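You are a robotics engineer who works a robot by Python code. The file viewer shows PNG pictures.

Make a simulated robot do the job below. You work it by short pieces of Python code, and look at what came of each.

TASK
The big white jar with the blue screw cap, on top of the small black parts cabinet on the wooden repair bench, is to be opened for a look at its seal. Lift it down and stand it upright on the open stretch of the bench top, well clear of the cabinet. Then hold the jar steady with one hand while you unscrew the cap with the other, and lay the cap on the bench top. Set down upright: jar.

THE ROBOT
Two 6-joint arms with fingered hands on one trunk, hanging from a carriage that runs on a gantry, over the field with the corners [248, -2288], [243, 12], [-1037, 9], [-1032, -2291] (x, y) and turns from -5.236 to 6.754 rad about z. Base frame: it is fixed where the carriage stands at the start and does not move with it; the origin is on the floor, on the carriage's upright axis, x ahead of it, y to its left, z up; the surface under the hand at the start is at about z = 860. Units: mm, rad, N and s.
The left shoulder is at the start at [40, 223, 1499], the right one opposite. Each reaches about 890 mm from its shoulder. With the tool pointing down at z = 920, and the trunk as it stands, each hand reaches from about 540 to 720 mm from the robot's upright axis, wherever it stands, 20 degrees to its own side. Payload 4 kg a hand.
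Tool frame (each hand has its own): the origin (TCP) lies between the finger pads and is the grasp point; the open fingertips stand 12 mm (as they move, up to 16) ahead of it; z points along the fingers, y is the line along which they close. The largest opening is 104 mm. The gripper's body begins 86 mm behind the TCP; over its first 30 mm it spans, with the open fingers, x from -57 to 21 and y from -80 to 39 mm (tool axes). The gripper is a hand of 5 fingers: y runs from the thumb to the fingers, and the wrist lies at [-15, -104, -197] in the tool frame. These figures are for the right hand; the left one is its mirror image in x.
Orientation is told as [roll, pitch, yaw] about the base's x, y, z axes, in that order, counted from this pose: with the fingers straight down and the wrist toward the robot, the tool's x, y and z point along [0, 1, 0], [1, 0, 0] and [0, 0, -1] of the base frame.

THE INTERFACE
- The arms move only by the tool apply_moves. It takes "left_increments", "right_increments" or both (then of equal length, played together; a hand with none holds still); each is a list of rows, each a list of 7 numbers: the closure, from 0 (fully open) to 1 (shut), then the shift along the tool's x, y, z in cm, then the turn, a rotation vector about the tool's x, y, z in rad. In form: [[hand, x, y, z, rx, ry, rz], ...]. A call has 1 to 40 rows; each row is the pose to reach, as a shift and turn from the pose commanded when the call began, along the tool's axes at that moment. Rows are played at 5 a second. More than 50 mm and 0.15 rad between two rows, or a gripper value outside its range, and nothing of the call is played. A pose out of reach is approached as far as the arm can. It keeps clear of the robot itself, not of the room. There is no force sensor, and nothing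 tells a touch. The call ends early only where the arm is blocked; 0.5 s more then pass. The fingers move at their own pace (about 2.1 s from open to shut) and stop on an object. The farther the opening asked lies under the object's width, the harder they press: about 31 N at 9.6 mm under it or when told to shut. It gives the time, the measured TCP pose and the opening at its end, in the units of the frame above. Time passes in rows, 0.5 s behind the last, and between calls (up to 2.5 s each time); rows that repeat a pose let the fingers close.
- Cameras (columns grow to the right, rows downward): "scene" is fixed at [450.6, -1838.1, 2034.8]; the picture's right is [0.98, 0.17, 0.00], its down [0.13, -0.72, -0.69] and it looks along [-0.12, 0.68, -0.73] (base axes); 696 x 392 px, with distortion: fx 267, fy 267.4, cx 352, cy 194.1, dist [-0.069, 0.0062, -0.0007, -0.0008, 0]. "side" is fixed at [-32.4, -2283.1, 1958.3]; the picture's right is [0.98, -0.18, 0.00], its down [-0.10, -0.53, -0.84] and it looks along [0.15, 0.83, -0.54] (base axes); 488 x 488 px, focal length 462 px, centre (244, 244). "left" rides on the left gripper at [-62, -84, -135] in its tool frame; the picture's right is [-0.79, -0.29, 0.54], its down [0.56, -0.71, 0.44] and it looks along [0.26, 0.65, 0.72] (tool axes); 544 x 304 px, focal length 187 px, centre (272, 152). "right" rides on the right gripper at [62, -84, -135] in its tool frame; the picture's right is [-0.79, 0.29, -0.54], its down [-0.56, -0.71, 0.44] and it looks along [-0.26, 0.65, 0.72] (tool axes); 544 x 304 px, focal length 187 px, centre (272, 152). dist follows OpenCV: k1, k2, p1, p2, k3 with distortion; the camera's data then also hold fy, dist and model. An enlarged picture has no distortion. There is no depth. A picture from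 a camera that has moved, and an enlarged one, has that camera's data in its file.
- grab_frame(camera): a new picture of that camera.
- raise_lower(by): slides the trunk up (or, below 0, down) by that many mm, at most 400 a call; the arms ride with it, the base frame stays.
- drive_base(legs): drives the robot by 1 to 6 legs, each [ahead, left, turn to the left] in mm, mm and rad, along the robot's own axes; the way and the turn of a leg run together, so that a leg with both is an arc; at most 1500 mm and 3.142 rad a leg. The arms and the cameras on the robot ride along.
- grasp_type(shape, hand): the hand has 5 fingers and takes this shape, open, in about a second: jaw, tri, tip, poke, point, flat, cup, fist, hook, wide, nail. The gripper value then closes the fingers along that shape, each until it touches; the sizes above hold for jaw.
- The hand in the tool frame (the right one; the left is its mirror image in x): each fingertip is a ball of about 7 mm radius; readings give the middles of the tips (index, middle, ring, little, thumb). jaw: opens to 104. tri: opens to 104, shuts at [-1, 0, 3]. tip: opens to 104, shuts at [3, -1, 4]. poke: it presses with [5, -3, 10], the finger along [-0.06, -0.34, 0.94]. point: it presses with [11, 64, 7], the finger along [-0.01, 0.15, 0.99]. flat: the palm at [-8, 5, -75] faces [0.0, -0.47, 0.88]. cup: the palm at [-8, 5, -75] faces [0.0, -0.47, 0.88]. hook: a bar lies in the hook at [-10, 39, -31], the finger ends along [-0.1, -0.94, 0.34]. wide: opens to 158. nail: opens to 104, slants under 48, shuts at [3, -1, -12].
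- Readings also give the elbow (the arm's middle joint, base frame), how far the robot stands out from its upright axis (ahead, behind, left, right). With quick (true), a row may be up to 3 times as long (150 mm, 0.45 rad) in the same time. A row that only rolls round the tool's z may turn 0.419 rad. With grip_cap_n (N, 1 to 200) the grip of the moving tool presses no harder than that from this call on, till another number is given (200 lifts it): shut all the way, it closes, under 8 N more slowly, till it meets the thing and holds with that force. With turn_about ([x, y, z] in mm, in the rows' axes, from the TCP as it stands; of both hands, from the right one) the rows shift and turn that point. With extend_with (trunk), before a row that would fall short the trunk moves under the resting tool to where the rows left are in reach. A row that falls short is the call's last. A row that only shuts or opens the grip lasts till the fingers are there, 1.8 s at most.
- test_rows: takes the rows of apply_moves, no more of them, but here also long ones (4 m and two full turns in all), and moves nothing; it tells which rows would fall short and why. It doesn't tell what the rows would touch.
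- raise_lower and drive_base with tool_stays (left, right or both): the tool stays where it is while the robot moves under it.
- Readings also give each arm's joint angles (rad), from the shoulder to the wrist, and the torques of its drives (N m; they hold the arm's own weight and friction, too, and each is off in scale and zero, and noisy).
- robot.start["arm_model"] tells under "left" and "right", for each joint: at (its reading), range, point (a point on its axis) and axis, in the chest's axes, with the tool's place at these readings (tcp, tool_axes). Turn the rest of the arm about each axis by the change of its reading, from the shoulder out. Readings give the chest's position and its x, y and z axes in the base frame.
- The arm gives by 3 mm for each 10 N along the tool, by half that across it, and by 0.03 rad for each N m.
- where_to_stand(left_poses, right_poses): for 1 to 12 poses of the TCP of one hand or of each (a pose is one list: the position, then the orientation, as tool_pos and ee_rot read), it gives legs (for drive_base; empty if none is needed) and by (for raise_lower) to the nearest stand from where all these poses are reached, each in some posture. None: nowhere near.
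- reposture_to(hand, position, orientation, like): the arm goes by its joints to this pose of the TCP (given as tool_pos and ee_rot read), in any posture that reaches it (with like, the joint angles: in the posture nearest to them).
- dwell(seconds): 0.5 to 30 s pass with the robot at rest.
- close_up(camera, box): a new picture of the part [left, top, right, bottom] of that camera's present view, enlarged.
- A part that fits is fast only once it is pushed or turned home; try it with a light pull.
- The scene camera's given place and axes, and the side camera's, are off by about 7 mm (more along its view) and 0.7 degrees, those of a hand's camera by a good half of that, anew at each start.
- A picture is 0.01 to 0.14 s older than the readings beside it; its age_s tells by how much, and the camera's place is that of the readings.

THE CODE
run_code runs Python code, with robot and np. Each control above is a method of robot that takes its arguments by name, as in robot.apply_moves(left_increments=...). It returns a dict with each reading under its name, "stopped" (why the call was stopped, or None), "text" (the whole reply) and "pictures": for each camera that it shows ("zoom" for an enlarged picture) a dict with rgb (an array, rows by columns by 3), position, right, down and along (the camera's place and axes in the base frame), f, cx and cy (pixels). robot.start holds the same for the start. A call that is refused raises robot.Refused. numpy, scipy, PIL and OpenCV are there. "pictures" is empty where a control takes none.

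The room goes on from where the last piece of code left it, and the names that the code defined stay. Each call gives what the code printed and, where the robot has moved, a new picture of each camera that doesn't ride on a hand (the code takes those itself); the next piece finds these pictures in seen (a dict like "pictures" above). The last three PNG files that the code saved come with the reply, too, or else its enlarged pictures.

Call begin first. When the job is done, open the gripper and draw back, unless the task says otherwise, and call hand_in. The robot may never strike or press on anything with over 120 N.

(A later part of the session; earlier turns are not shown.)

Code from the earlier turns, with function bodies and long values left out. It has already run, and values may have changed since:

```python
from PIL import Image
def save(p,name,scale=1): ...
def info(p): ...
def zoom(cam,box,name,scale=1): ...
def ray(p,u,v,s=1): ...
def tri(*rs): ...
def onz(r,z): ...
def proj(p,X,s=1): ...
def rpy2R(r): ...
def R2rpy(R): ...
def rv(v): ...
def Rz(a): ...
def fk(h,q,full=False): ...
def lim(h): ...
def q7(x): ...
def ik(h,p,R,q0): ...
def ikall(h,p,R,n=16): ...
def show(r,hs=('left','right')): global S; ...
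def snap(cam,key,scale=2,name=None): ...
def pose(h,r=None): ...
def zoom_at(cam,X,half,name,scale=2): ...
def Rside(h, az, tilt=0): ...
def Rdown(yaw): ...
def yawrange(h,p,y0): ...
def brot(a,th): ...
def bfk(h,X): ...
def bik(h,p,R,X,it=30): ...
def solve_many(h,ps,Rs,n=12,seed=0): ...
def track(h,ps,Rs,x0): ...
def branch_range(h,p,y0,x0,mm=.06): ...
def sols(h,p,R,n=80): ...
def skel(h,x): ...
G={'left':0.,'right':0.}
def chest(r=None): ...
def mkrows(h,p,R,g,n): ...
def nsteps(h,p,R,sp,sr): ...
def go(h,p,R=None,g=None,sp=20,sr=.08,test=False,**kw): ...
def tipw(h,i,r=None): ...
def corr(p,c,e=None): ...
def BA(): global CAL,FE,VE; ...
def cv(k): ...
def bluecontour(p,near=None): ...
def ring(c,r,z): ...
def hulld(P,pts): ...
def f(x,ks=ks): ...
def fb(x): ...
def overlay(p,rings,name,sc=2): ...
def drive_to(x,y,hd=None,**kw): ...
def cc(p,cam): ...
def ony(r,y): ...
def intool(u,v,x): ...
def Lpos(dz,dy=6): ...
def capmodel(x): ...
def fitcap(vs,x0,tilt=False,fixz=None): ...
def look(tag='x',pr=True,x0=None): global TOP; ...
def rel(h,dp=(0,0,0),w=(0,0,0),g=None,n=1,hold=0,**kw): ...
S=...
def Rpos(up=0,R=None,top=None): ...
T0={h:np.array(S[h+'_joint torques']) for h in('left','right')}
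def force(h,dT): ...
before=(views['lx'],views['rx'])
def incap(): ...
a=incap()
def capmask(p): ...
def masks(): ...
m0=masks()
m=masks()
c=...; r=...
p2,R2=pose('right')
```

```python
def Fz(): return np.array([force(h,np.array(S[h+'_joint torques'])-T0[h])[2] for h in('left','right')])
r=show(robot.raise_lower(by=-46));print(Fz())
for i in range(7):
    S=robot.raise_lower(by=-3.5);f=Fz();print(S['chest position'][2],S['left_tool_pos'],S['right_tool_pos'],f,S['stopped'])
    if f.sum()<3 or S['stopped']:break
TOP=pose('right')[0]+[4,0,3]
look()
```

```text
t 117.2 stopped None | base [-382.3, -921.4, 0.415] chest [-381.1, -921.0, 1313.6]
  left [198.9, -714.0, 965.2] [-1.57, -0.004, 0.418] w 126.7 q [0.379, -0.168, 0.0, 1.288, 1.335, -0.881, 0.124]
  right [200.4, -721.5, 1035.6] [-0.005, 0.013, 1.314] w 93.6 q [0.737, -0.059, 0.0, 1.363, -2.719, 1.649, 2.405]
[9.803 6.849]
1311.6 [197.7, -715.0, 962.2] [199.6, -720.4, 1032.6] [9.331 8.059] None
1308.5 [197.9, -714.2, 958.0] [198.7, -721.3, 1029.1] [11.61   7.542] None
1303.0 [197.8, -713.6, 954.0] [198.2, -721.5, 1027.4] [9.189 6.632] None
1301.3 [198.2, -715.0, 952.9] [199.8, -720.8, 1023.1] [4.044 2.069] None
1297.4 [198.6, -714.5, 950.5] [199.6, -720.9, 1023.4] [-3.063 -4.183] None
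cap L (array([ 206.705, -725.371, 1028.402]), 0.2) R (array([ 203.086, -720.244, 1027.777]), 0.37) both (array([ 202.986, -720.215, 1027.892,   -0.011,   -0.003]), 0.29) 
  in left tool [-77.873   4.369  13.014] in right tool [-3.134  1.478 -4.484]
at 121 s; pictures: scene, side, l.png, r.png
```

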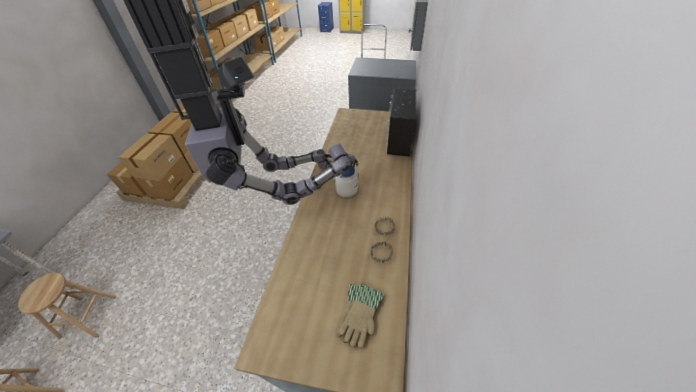

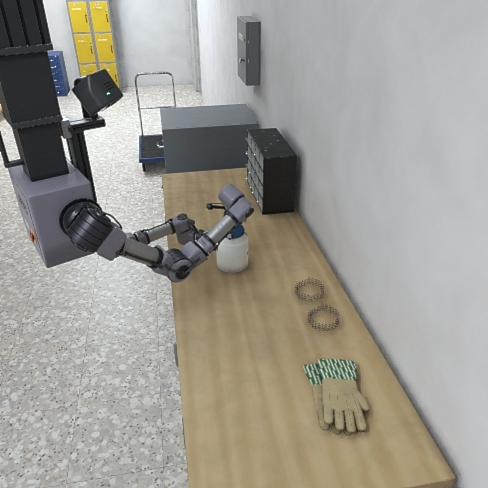

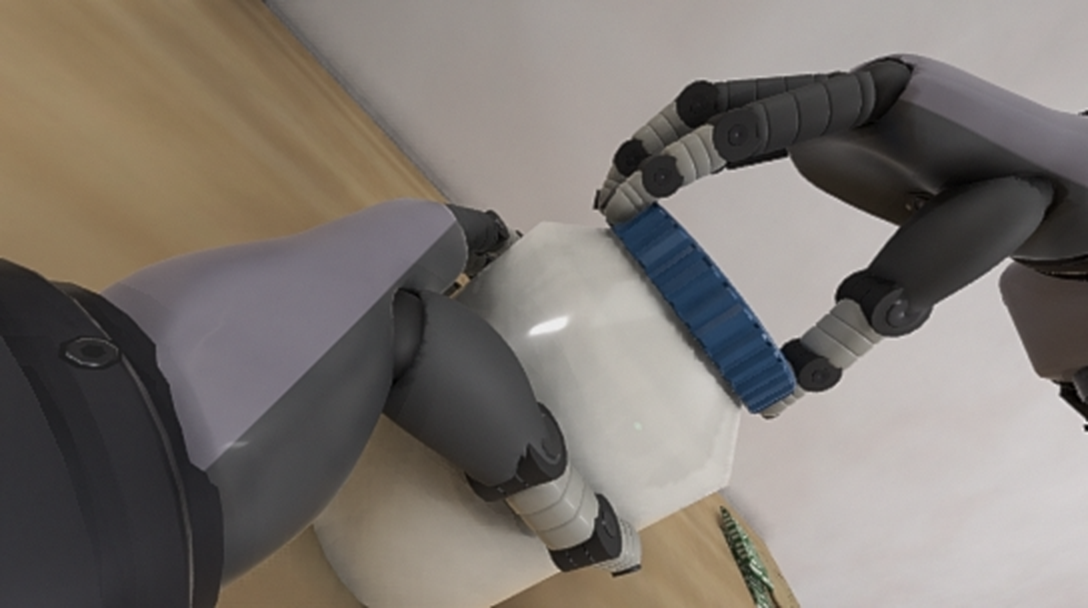

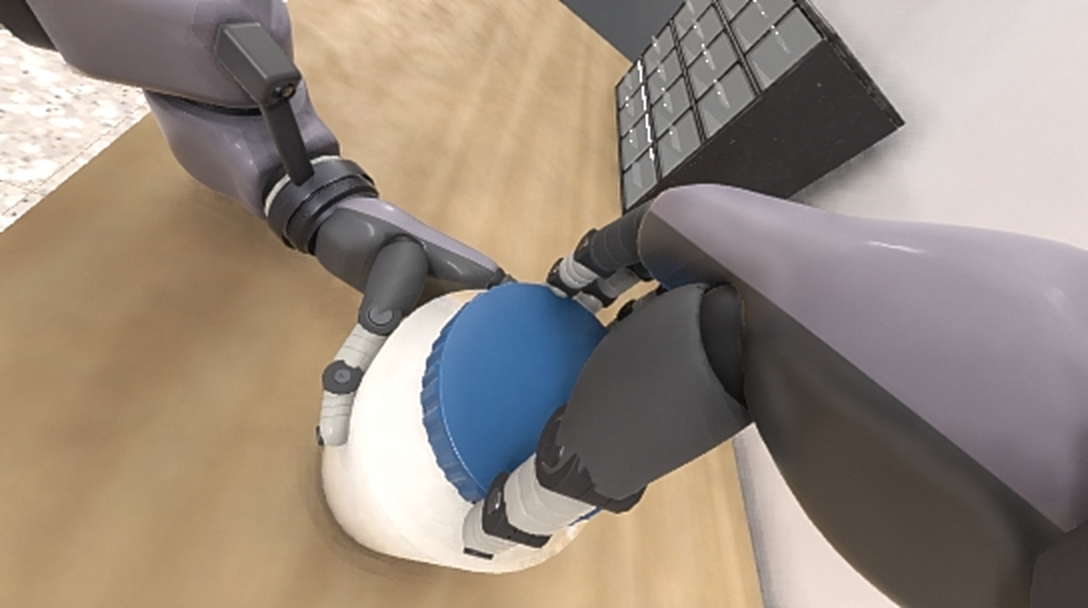

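```python
rel('right',g=.21,hold=3)
rel('right',[0,0,45],n=4)
rel('left',g=.155,hold=3)
RL=pose('left')[1]
rel('left',RL@[0,0,-35],n=5)
show(robot.dwell(seconds=2))
TOP=np.array([203,-720,1028.])
t=look();TOP=t[:3].copy()
b=zoom_at('scene',TOP-[0,0,60],32,'b.png')
```

```text
t 124.6 stopped None | base [-382.4, -921.4, 0.415] chest [-382.4, -921.8, 1297.4]
  right [199.8, -721.5, 1018.5] [-0.004, 0.014, 1.314] w 125.5 q [0.738, -0.059, 0.0, 1.363, -2.719, 1.653, 2.405]
t 125.9 stopped None | base [-382.3, -921.4, 0.415] chest [-382.4, -921.8, 1297.3]
  right [200.2, -719.9, 1063.3] [-0.004, 0.014, 1.314] w 125.5 q [0.812, -0.065, 0.0, 1.384, -2.717, 1.737, 2.449]
t 127.6 stopped None | base [-382.3, -921.4, 0.415] chest [-382.0, -921.6, 1297.3]
  left [198.4, -712.5, 948.6] [-1.569, -0.003, 0.42] w 130.9 q [0.375, -0.169, 0.0, 1.297, 1.328, -0.881, 0.131]
t 129.1 stopped None | base [-382.3, -921.4, 0.415] chest [-380.8, -920.7, 1297.2]
  left [185.6, -683.6, 948.6] [-1.569, -0.005, 0.42] w 133.1 q [0.37, -0.098, 0.0, 1.321, 1.386, -0.904, 0.148]
t 131.1 stopped None | base [-382.3, -921.4, 0.415] chest [-380.8, -920.6, 1297.2]
  left [185.7, -683.7, 948.7] [-1.569, -0.005, 0.42] w 133.3 q [0.37, -0.098, 0.0, 1.321, 1.386, -0.904, 0.148]
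  right [200.6, -719.7, 1062.8] [-0.004, 0.014, 1.314] w 125.5 q [0.812, -0.063, 0.0, 1.384, -2.716, 1.735, 2.449]
cap L (array([ 205.018, -726.251, 1028.68 ]), 0.33) R (array([ 202.632, -722.128, 1026.71 ]), 0.38) both (array([ 202.265, -722.482, 1028.509,   -0.011,   -0.007]), 0.35) 
  in left tool [-80.061   0.689  46.586] in right tool [-2.179 -1.788 34.328]
at 131 s; pictures: scene, side, l.png, r.png, b.png
```

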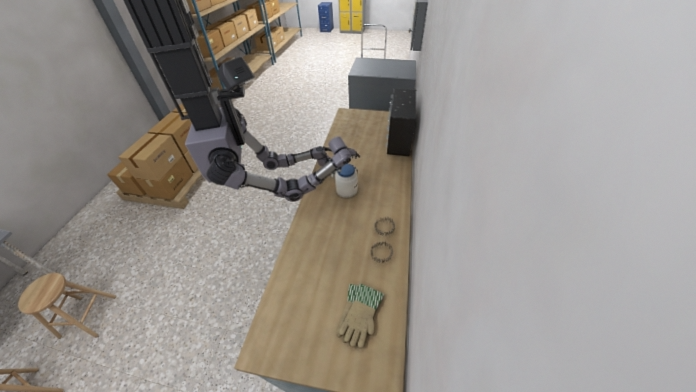

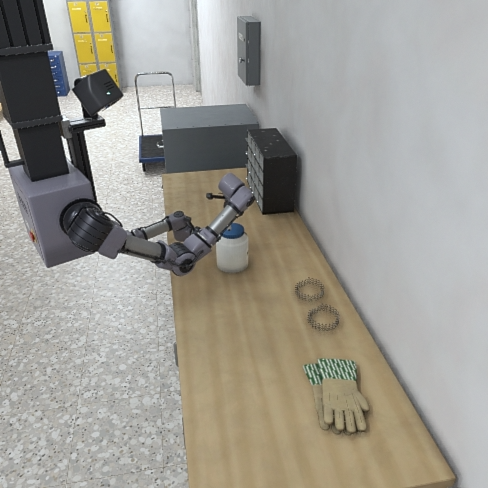

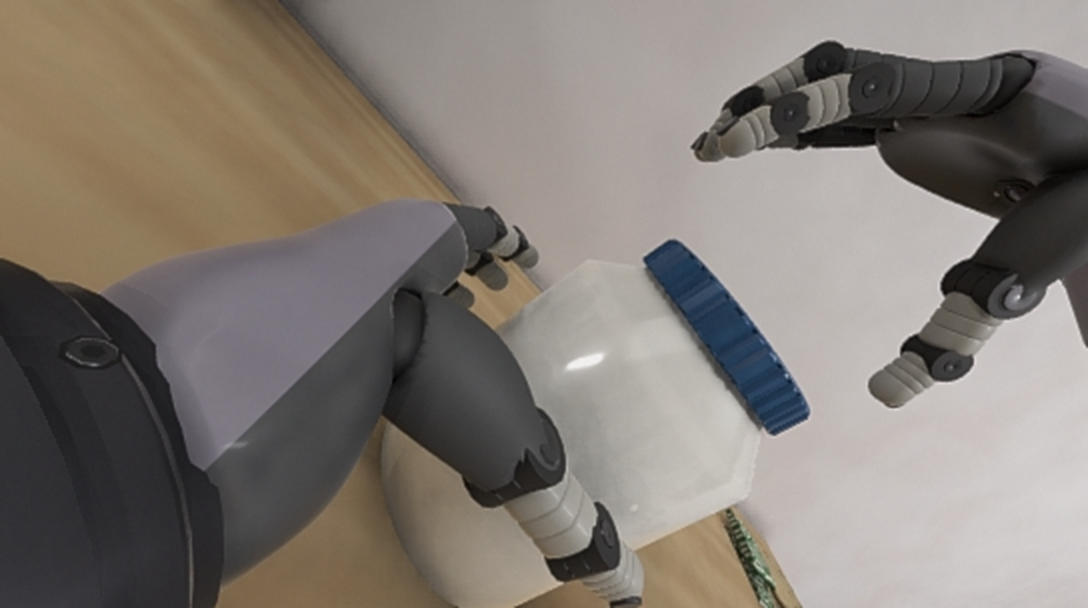

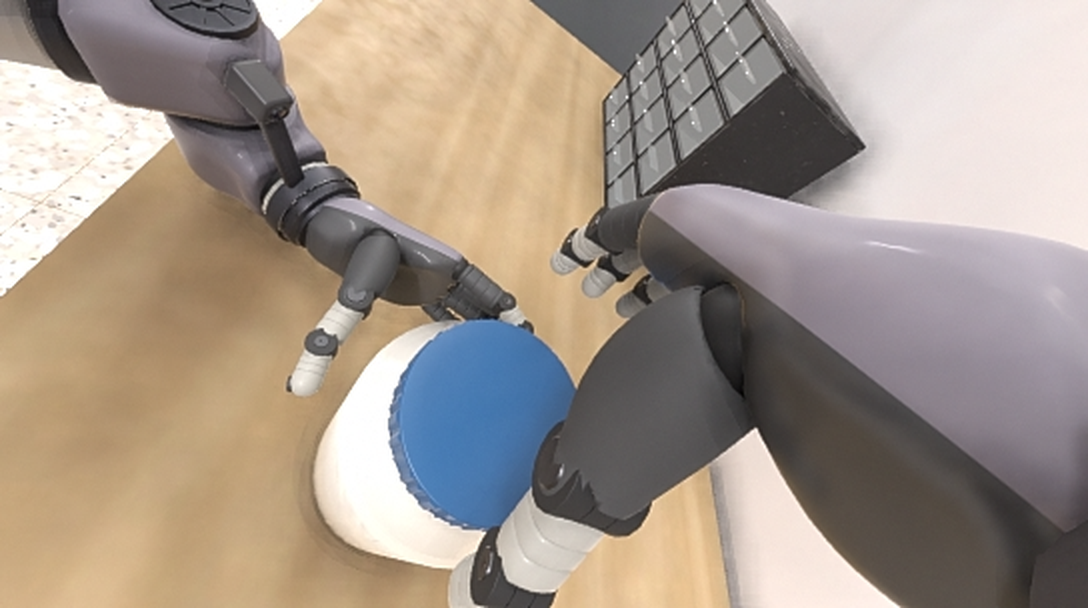

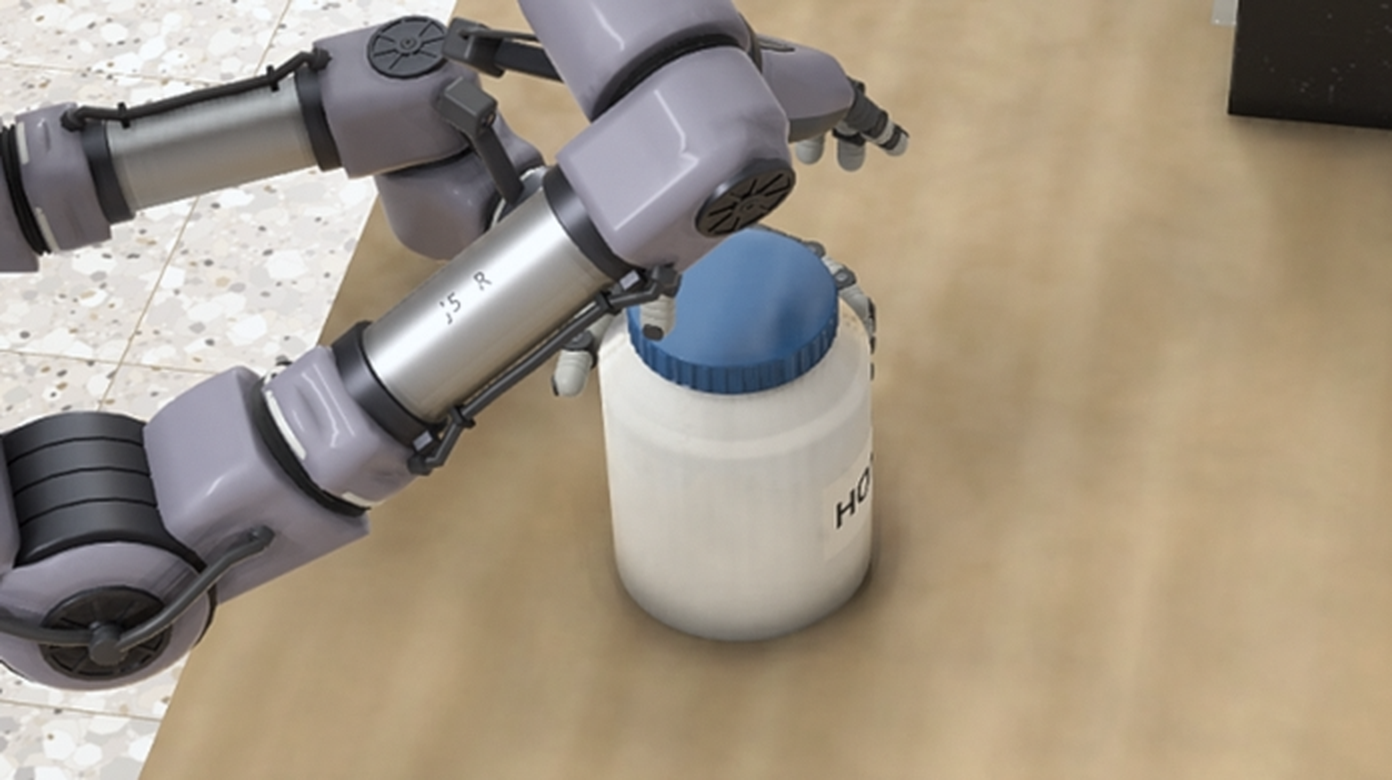

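```python
TOP=np.array([202.6,-722.5,1028.3]);JAR=TOP-[0,0,168.5]
c,Rc=chest();print(Rc.T@(TOP-c))
RL=Rc@Rside('left',np.radians(-90))
go('left',Lpos(18,.5),RL,sp=6)
go('left',Lpos(4.5,1),RL,sp=3)
print(S['left_fingertips'],S['left_joint torques'])
look()
for g,cap_ in[(.21,10),(1,200)]:
    r=rel('left',g=g,hold=4,grip_cap_n=cap_)
    print(g,S['left_joint torques'],S['left_fingertips'])
look()
p,R=pose('right')
for a in(-12,-8,70,80):
    n=20;rows=[[.21,0,0,4.2*min(1,k/3),0,0,-np.radians(a)*k/n] for k in range(1,n+1)]
    print(a,robot.test_rows(right_increments=rows)['text'].split('\n')[0])
```

```text
[ 613.633  -55.154 -268.9  ]
t 132.4 stopped None | base [-382.3, -921.4, 0.415] chest [-380.8, -920.7, 1297.2]
  left [195.0, -704.4, 950.4] [-1.569, -0.005, 0.42] w 133.3 q [0.368, -0.15, 0.0, 1.321, 1.333, -0.892, 0.15]
t 134.1 stopped None | base [-382.4, -921.4, 0.415] chest [-382.3, -920.5, 1297.5]
  left [197.5, -718.0, 950.5] [-1.566, 0.003, 0.417] w 134.4 q [0.367, -0.183, 0.0, 1.321, 1.293, -0.885, 0.161]
[[-13.3, 73.2, -5.5], [9.9, 74.1, -6.0], [33.7, 74.0, -9.7], [57.6, 67.9, -28.4], [0.0, -73.6, -4.1]] [16.29, -4.11, -0.49, 8.33, 0.7, 0.59, -0.03]
cap L (array([ 202.696, -723.337, 1027.757]), 0.43) R (array([ 202.64 , -722.328, 1026.612]), 0.38) both (array([ 202.57 , -722.711, 1027.386,    0.005,    0.01 ]), 0.25) 
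  in left tool [-77.297   2.358   6.613] in right tool [-3.395 -1.278 35.249]
t 135.8 stopped None | base [-382.3, -921.4, 0.415] chest [-381.8, -920.1, 1297.4]
  left [199.4, -718.3, 951.4] [-1.566, 0.002, 0.421] w 127.7 q [0.37, -0.182, 0.0, 1.318, 1.295, -0.881, 0.159]
0.21 [15.54, -5.69, -0.41, 8.38, 0.96, -0.32, -0.07] [[-12.3, 70.1, -3.4], [10.2, 69.7, -3.4], [32.1, 70.4, -6.2], [57.1, 65.4, -27.1], [0.4, -70.1, -3.7]]
t 137.3 stopped None | base [-382.3, -921.4, 0.415] chest [-381.8, -920.0, 1297.5]
  left [199.3, -718.0, 951.4] [-1.564, 0.002, 0.421] w 125.7 q [0.368, -0.182, 0.0, 1.318, 1.295, -0.881, 0.159]
1 [15.96, -6.1, -0.46, 8.05, 0.99, -0.64, -0.03] [[-11.9, 69.2, -4.9], [10.1, 69.0, -2.2], [32.3, 69.1, -6.7], [56.6, 64.0, -24.5], [0.6, -67.3, -2.7]]
cap L (array([ 201.335, -720.557, 1027.361]), 0.27) R (array([ 202.6  , -722.229, 1026.309]), 0.41) both (array([ 202.716, -722.588, 1027.043,    0.008,    0.014]), 0.28) 
  in left tool [-75.982   0.66    2.649] in right tool [-3.145 -1.722 35.998]
-12 every row is in reach
-8 every row is in reach
70 every row is in reach
80 right hand would fall short: row 20 (row 20: joint 3 at its end (1 is at the shoulder); short by 2.0 mm and 0.087 rad; the last pose is in reach with the trunk moved by -50.0 mm; with extend_with the robot looks for a place from which the rows are in reach)
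at 137 s; pictures: scene, side, l.png, r.png
```

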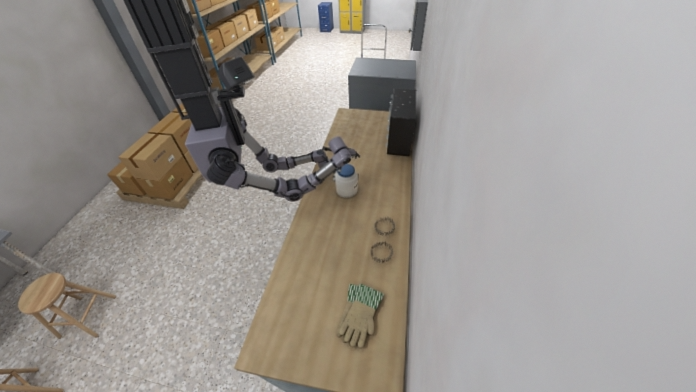

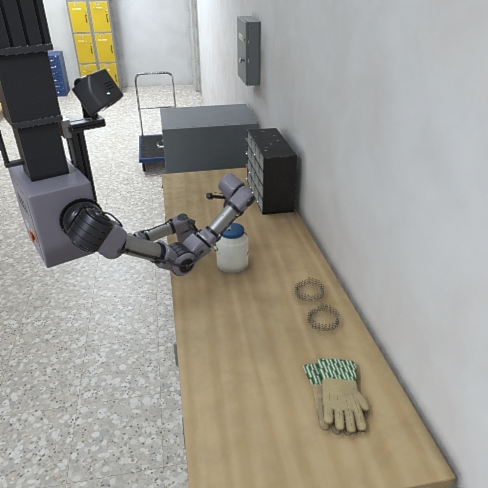

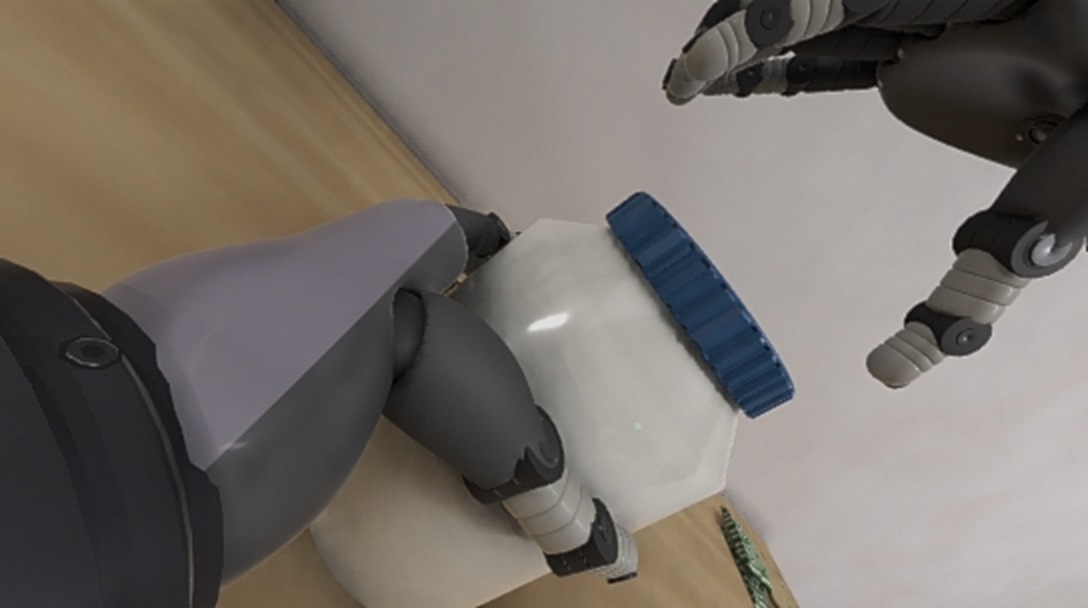

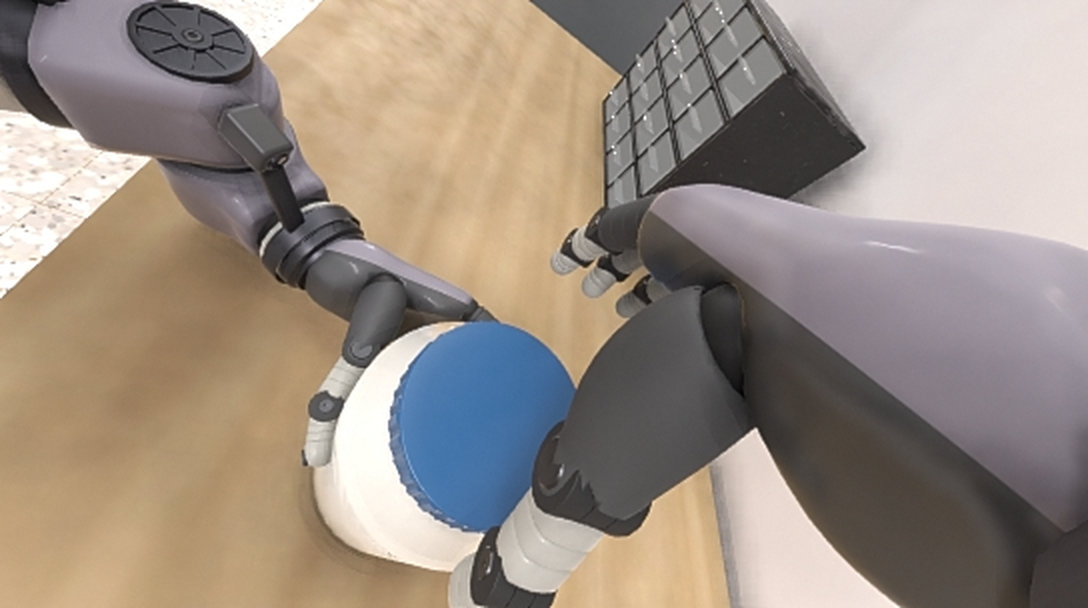

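```python
c,Rc=chest()
TOP=np.array([202.7,-722.5,1028.0])
RR=Rc@Rdown(np.radians(46))
go('right',Rpos(15),RR,sp=10,sr=.05)
go('right',Rpos(-1),RR,sp=5)
T0={h:np.array(S[h+'_joint torques']) for h in('left','right')}
rel('right',g=.33,hold=2)
rel('right',g=.52,hold=4,grip_cap_n=200)
print(S['right_fingertips'])
def W(): 
    for h in('left','right'): print('   W',h,force(h,np.array(S[h+'_joint torques'])-T0[h]))
def label():
    p=robot.start['pictures']['scene'];u,v=proj(p,TOP-[0,0,70])[0]
    z=robot.close_up(camera='scene',box=[float(u-37),float(v-21),float(u+37),float(v+21)])['pictures']['zoom'];return np.array(z['rgb']).astype(np.uint8)
def turn(deg,step=3,rise=0,g=None,hold=0):
    n=int(np.ceil(abs(deg)/step));g=G['right'] if g is None else g;G['right']=g
    rows=[[float(g),0,0,-rise/10*k/n,0,0,-np.radians(deg)*k/n] for k in range(1,n+1)];rows+=[rows[-1]]*hold
    r=show(robot.apply_moves(right_increments=rows,turn_about=[-4,0,0]))
    if r['stopped'] or 'short' in r['text']: print(r['text'][-500:])
    return r
W();L0=label();look()
turn(12,1.5);W();L1=label()
turn(12,1.5);W();L2=label();print(S['right_fingertips'],S['left_fingertips'])
look()
Image.fromarray(np.hstack([L0[:,150:550],L1[:,150:550],L2[:,150:550]])).save('m.png')
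```

```text
t 139.3 stopped None | base [-382.3, -921.4, 0.415] chest [-380.4, -919.7, 1295.8]
  right [199.3, -721.5, 1036.0] [-0.001, -0.006, 1.222] w 125.5 q [0.735, -0.065, 0.0, 1.435, -2.752, 1.667, 2.506]
t 140.6 stopped None | base [-382.3, -921.4, 0.415] chest [-380.3, -919.6, 1295.8]
  right [199.0, -721.6, 1021.7] [-0.001, -0.006, 1.222] w 125.5 q [0.71, -0.065, 0.0, 1.426, -2.754, 1.637, 2.492]
t 142.5 stopped None | base [-382.3, -921.4, 0.415] chest [-380.2, -919.6, 1295.7]
  right [199.3, -721.7, 1021.6] [0.0, 0.003, 1.222] w 106.1 q [0.716, -0.066, 0.0, 1.417, -2.759, 1.644, 2.494]
t 144.6 stopped None | base [-382.3, -921.4, 0.415] chest [-380.4, -920.2, 1295.7]
  right [199.2, -723.3, 1021.2] [-0.003, 0.005, 1.218] w 91.6 q [0.712, -0.065, 0.0, 1.426, -2.761, 1.648, 2.496]
[[10.3, 50.8, 4.7], [-10.4, 53.2, 3.5], [-29.6, 46.9, -0.2], [-53.3, 47.0, -14.1], [-0.5, -53.7, 3.3]]
   W left [-0.23   1.024 -0.301 -0.128 -0.146 -0.352]
   W right [ 7.475  4.979 -2.     0.062  0.787  0.53 ]
cap L (array([ 201.69 , -720.923, 1026.453]), 0.21) R (array([ 203.692, -724.153, 1026.656]), 0.33) both (array([ 203.919, -724.051, 1026.256,    0.007,    0.015]), 0.24) 
  in left tool [-73.985   0.181   3.437] in right tool [-4.702  0.901 -5.046]
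t 146.7 stopped None | base [-382.4, -921.4, 0.415] chest [-380.6, -920.2, 1295.7]
  left [199.8, -716.9, 952.4] [-1.563, -0.001, 0.445] w 125.7 q [0.358, -0.19, 0.0, 1.333, 1.279, -0.862, 0.159]
  right [199.7, -723.7, 1022.3] [-0.008, 0.003, 1.391] w 91.9 q [0.75, -0.044, 0.0, 1.342, -2.665, 1.669, 2.34]
   W left [ 1.418  0.821 -0.034 -0.087  0.162 -0.295]
   W right [ 2.664  2.993 -0.459  0.14   0.794  1.257]
t 148.8 stopped None | base [-382.3, -921.4, 0.415] chest [-380.4, -920.0, 1295.8]
  left [200.6, -716.2, 951.5] [-1.562, -0.004, 0.433] w 125.4 q [0.367, -0.185, 0.0, 1.323, 1.288, -0.871, 0.154]
  right [198.7, -724.1, 1022.6] [-0.001, 0.0, 1.622] w 92.0 q [0.812, -0.028, 0.0, 1.206, -2.562, 1.716, 2.129]
   W left [ 0.387  0.551 -1.154 -0.235 -0.196 -0.884]
   W right [13.144  5.748 -1.113 -0.586  1.95   1.449]
[[9.7, 50.2, 5.5], [-10.4, 53.2, 3.5], [-29.8, 47.1, -0.3], [-53.3, 47.0, -14.1], [-1.7, -53.8, 2.7]] [[-11.7, 67.1, -3.4], [9.7, 68.7, -2.0], [31.7, 68.6, -5.2], [55.9, 60.3, -21.6], [-0.3, -68.0, -3.9]]
cap L (array([ 201.7  , -719.17 , 1027.084]), 0.24) R (array([ 204.205, -723.387, 1028.18 ]), 0.31) both (array([ 204.404, -722.828, 1027.001,    0.004,    0.015]), 0.3) 
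  in left tool [-75.609   0.054   2.493] in right tool [-5.766  0.979 -4.395]
at 149 s; pictures: scene, side, l.png, r.png, m.png
```

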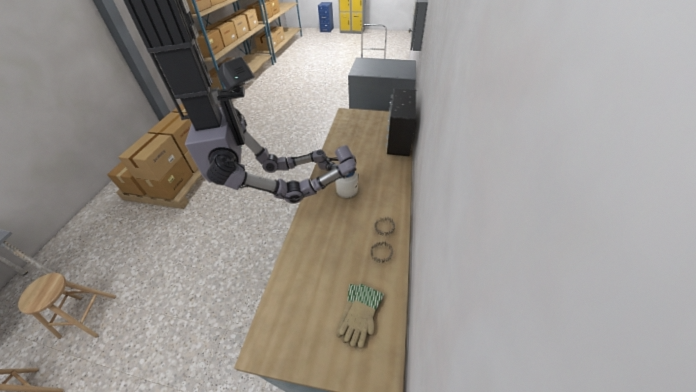

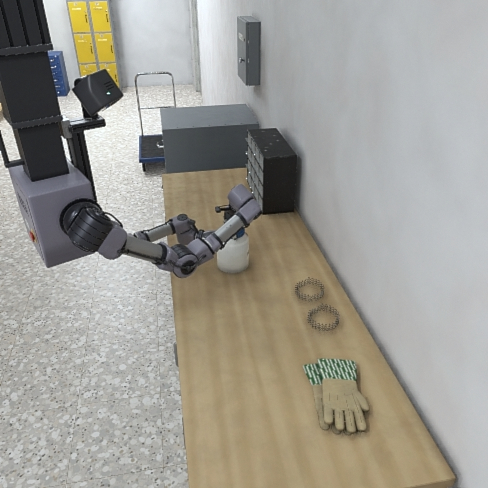

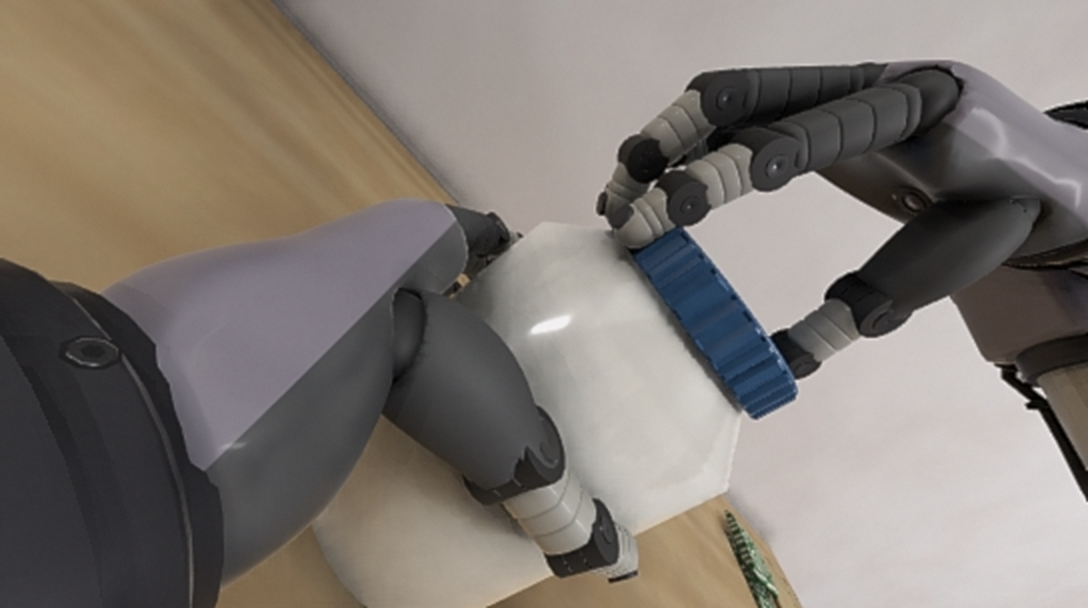

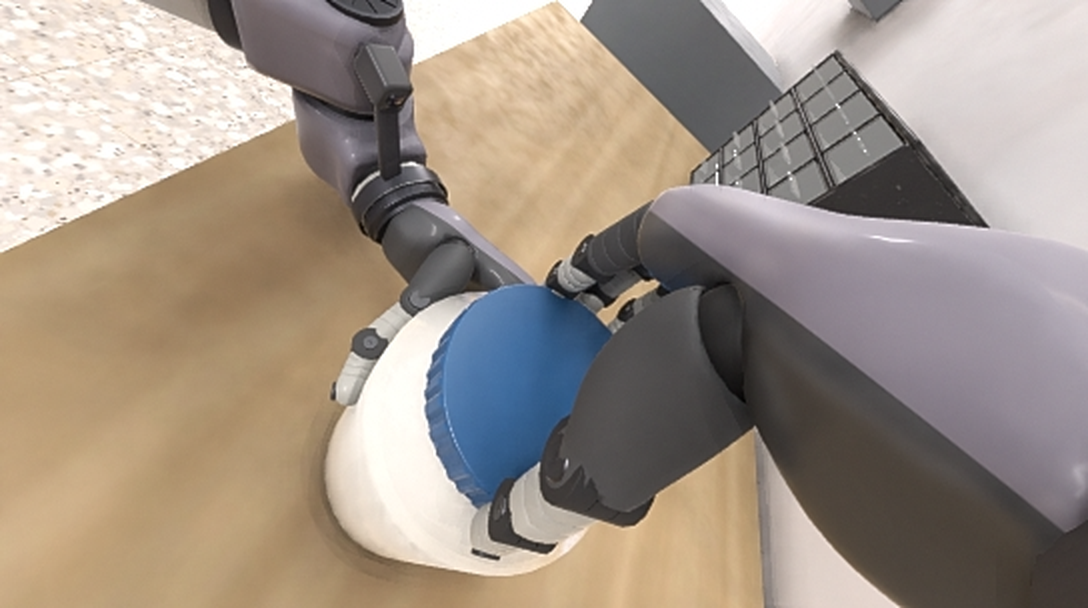

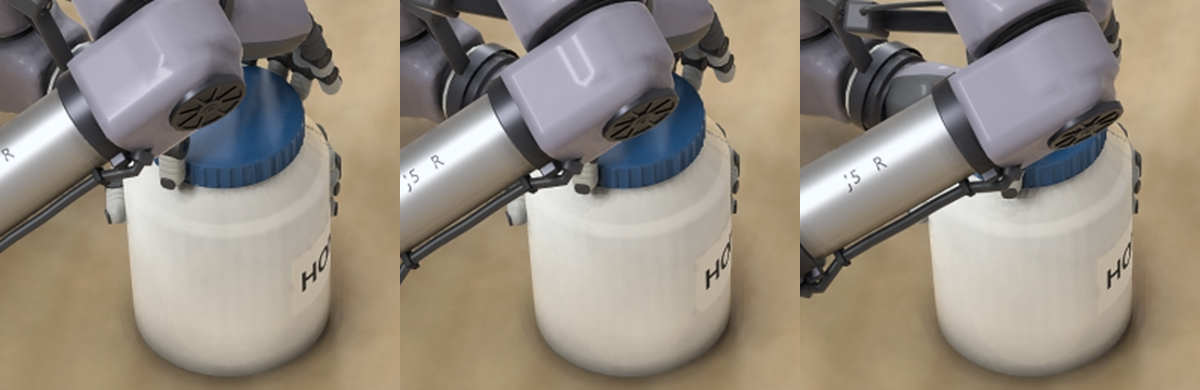

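```python
def ribs(cam='right'):
    box=[190,160,300,262] if cam=='right' else [295,85,415,215]
    return np.array(robot.close_up(camera=cam,box=box)['pictures']['zoom']['rgb']).astype(np.uint8)
A=[ribs()];B_=[ribs('left')]
for d in(4,42):
    turn(d,3,rise=d/360*4);W();A.append(ribs());B_.append(ribs('left'))
TOTAL=70
Image.fromarray(np.vstack([np.hstack(A),np.hstack(B_)])).save('m.png')
Image.fromarray(label()).save('b.png')
```

```text
t 149.7 stopped None | base [-382.3, -921.4, 0.415] chest [-380.4, -920.2, 1295.8]
  left [200.2, -716.5, 951.5] [-1.562, -0.004, 0.426] w 125.4 q [0.368, -0.182, 0.0, 1.319, 1.292, -0.878, 0.154]
  right [198.7, -725.4, 1020.6] [-0.007, 0.004, 1.698] w 91.9 q [0.831, -0.026, 0.0, 1.164, -2.543, 1.737, 2.058]
   W left [-0.205 -0.207 -0.342 -0.109  0.007 -0.427]
   W right [12.411  7.72   0.331 -0.629  2.271  1.54 ]
t 153.0 stopped None | base [-382.3, -921.4, 0.415] chest [-380.9, -920.7, 1296.4]
  left [199.4, -716.6, 951.6] [-1.568, -0.001, 0.416] w 125.8 q [0.372, -0.18, 0.0, 1.314, 1.302, -0.885, 0.152]
  right [199.7, -729.1, 1022.5] [0.0, 0.004, 2.434] w 91.4 q [1.127, -0.04, 0.0, 0.565, -2.538, 1.915, 1.307]
   W left [-0.13   0.397  0.04  -0.055 -0.05   0.087]
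   W right [30.562 19.11   2.521 -2.981  6.183  3.315]
at 153 s; pictures: scene, side, m.png, b.png
```

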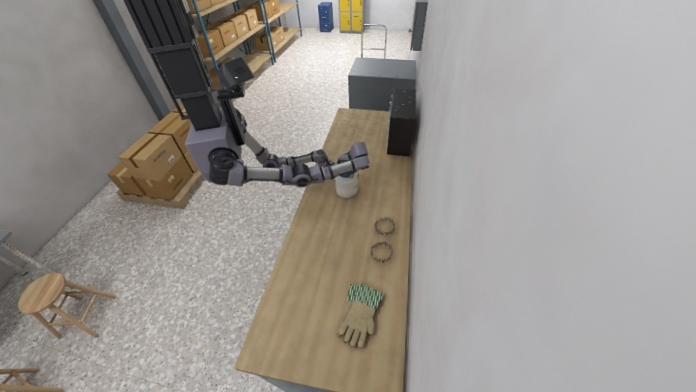

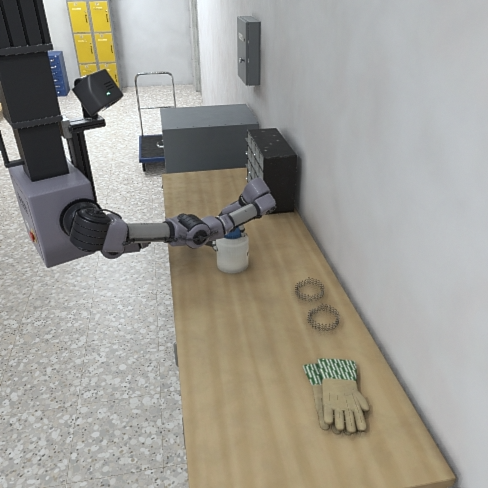

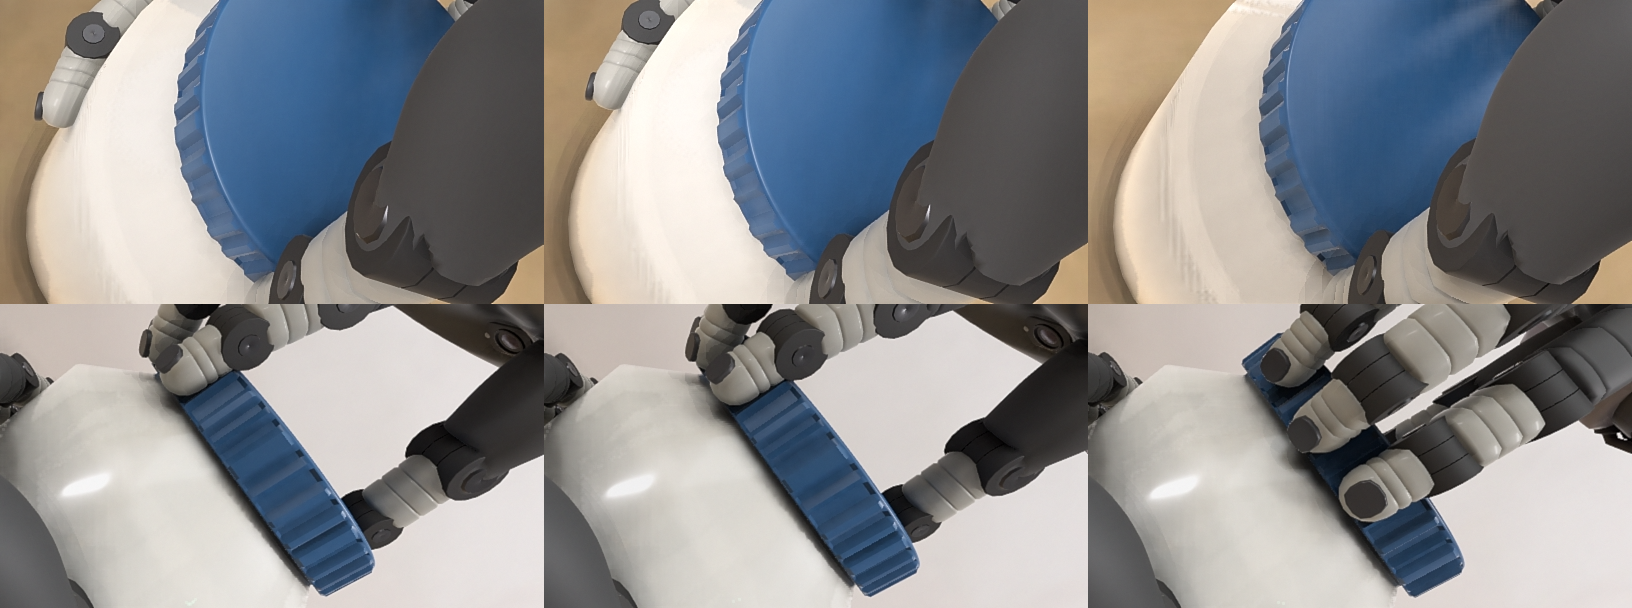

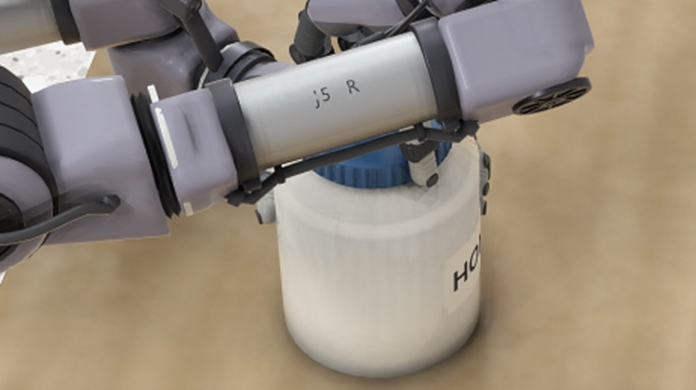

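```python
def capL():
    l=cc(snap('left','lx',name='l.png'),'left');r=cc(snap('right','rx',name='r.png'),'right')
    d=fitcap([l,r],TOP,True);p,R=pose('left')
    print('  cap',d,'mask',capmask(l),'in left tool',R.T@(d[0][:3]-p));return d[0]
def regrip():
    rel('right',g=.22,hold=2)
    turn(-70,6)
    t=capL()
    p,R=pose('right');e=Rpos(-1,R,np.r_[t[:2],TOP[2]])-p;print('  offset',e)
    if np.linalg.norm(e)>1.5: rel('right',np.clip(e,-4,4),n=2)
    rel('right',g=.33,hold=1)
    rel('right',g=.52,hold=3)
    print('  tips',S['right_fingertips'])
for i in range(2):
    TOP[2]+=.8
    regrip()
    r=turn(70,3.5,rise=.8);TOTAL+=70
    if r['stopped']:break
print(TOTAL)
snap('left','lx',name='l.png');snap('right','rx',name='r.png')
Image.fromarray(label()).save('b.png')
```

```text
t 155.3 stopped None | base [-382.3, -921.4, 0.415] chest [-380.8, -920.3, 1296.4]
  right [199.2, -726.5, 1022.9] [0.002, 0.002, 2.436] w 125.1 q [1.129, -0.044, 0.0, 0.559, -2.539, 1.911, 1.306]
t 158.2 stopped None | base [-382.3, -921.4, 0.415] chest [-380.8, -920.3, 1296.4]
  left [199.6, -716.8, 951.6] [-1.566, -0.002, 0.416] w 124.9 q [0.372, -0.182, 0.0, 1.314, 1.302, -0.885, 0.148]
  right [197.7, -723.0, 1020.6] [0.003, 0.001, 1.222] w 125.1 q [0.707, -0.065, 0.0, 1.429, -2.754, 1.646, 2.496]
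  cap (array([ 202.932, -726.686, 1027.883,    0.001,    0.006]), 0.26) mask [3604.2    354.594  154.471] in left tool [-76.334  -0.795  10.023]
  offset [ 1.473 -2.319  0.212]
t 159.1 stopped None | base [-382.3, -921.4, 0.415] chest [-380.8, -920.2, 1296.5]
  right [200.9, -726.2, 1022.5] [0.003, 0.003, 1.223] w 125.1 q [0.71, -0.056, 0.0, 1.426, -2.744, 1.646, 2.492]
t 160.6 stopped None | base [-382.3, -921.4, 0.415] chest [-380.7, -920.2, 1296.5]
  right [201.2, -726.5, 1022.6] [0.003, 0.003, 1.223] w 109.4 q [0.71, -0.054, 0.0, 1.426, -2.744, 1.646, 2.492]
t 161.9 stopped None | base [-382.4, -921.4, 0.415] chest [-380.8, -920.1, 1296.5]
  right [200.4, -725.0, 1023.6] [0.005, -0.001, 1.222] w 96.2 q [0.712, -0.056, 0.0, 1.429, -2.744, 1.649, 2.498]
  tips [[11.3, 55.5, 4.3], [-10.0, 53.4, 4.0], [-30.1, 49.5, 0.6], [-53.2, 47.7, -15.7], [0.4, -55.3, 3.5]]
t 166.4 stopped None | base [-382.3, -921.5, 0.415] chest [-380.6, -920.5, 1296.5]
  left [199.8, -716.9, 951.5] [-1.563, -0.003, 0.417] w 125.7 q [0.372, -0.182, 0.0, 1.314, 1.299, -0.885, 0.15]
  right [201.4, -728.6, 1023.5] [0.005, -0.007, 2.432] w 95.1 q [1.141, -0.037, 0.0, 0.541, -2.529, 1.911, 1.306]
t 168.5 stopped None | base [-382.3, -921.4, 0.415] chest [-380.6, -920.5, 1296.4]
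  right [202.6, -729.0, 1023.0] [0.002, -0.001, 2.442] w 122.2 q [1.145, -0.038, 0.0, 0.525, -2.536, 1.904, 1.288]
t 171.4 stopped None | base [-382.3, -921.4, 0.415] chest [-380.6, -920.4, 1296.4]
  left [199.4, -718.6, 950.6] [-1.564, -0.002, 0.416] w 125.7 q [0.372, -0.182, 0.0, 1.312, 1.299, -0.887, 0.15]
  right [201.4, -724.2, 1021.9] [0.007, 0.0, 1.216] w 122.2 q [0.714, -0.058, 0.0, 1.424, -2.747, 1.646, 2.503]
  cap (array([ 203.331, -727.344, 1030.81 ,   -0.004,    0.006]), 0.28) mask [3659.12   355.522  153.864] in left tool [-80.273   0.223   9.041]
  offset [-1.82  -1.754 -0.272]
t 172.3 stopped None | base [-382.3, -921.4, 0.415] chest [-380.6, -920.4, 1296.4]
  right [198.3, -726.5, 1021.8] [0.006, 0.001, 1.221] w 122.2 q [0.707, -0.056, 0.0, 1.438, -2.745, 1.651, 2.501]
t 174.0 stopped None | base [-382.3, -921.4, 0.415] chest [-380.6, -920.4, 1296.4]
  right [197.9, -726.3, 1021.8] [0.006, 0.001, 1.221] w 106.3 q [0.705, -0.058, 0.0, 1.438, -2.745, 1.653, 2.501]
t 175.9 stopped None | base [-382.3, -921.4, 0.415] chest [-380.8, -920.4, 1296.5]
  right [197.3, -725.4, 1025.1] [0.002, -0.005, 1.218] w 92.7 q [0.705, -0.059, 0.0, 1.445, -2.747, 1.653, 2.503]
  tips [[10.1, 53.9, 3.0], [-10.2, 52.3, 3.7], [-29.5, 48.0, 0.9], [-52.8, 44.6, -13.5], [0.4, -52.7, 3.2]]
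t 180.4 stopped None | base [-382.3, -921.4, 0.415] chest [-381.9, -921.1, 1295.8]
  left [201.4, -717.0, 951.0] [-1.564, -0.002, 0.42] w 125.3 q [0.372, -0.182, 0.0, 1.314, 1.299, -0.883, 0.15]
  right [199.5, -732.6, 1025.4] [-0.001, -0.014, 2.439] w 92.8 q [1.122, -0.033, 0.0, 0.576, -2.519, 1.929, 1.307]
210
at 180 s; pictures: scene, side, l.png, r.png, b.png
```

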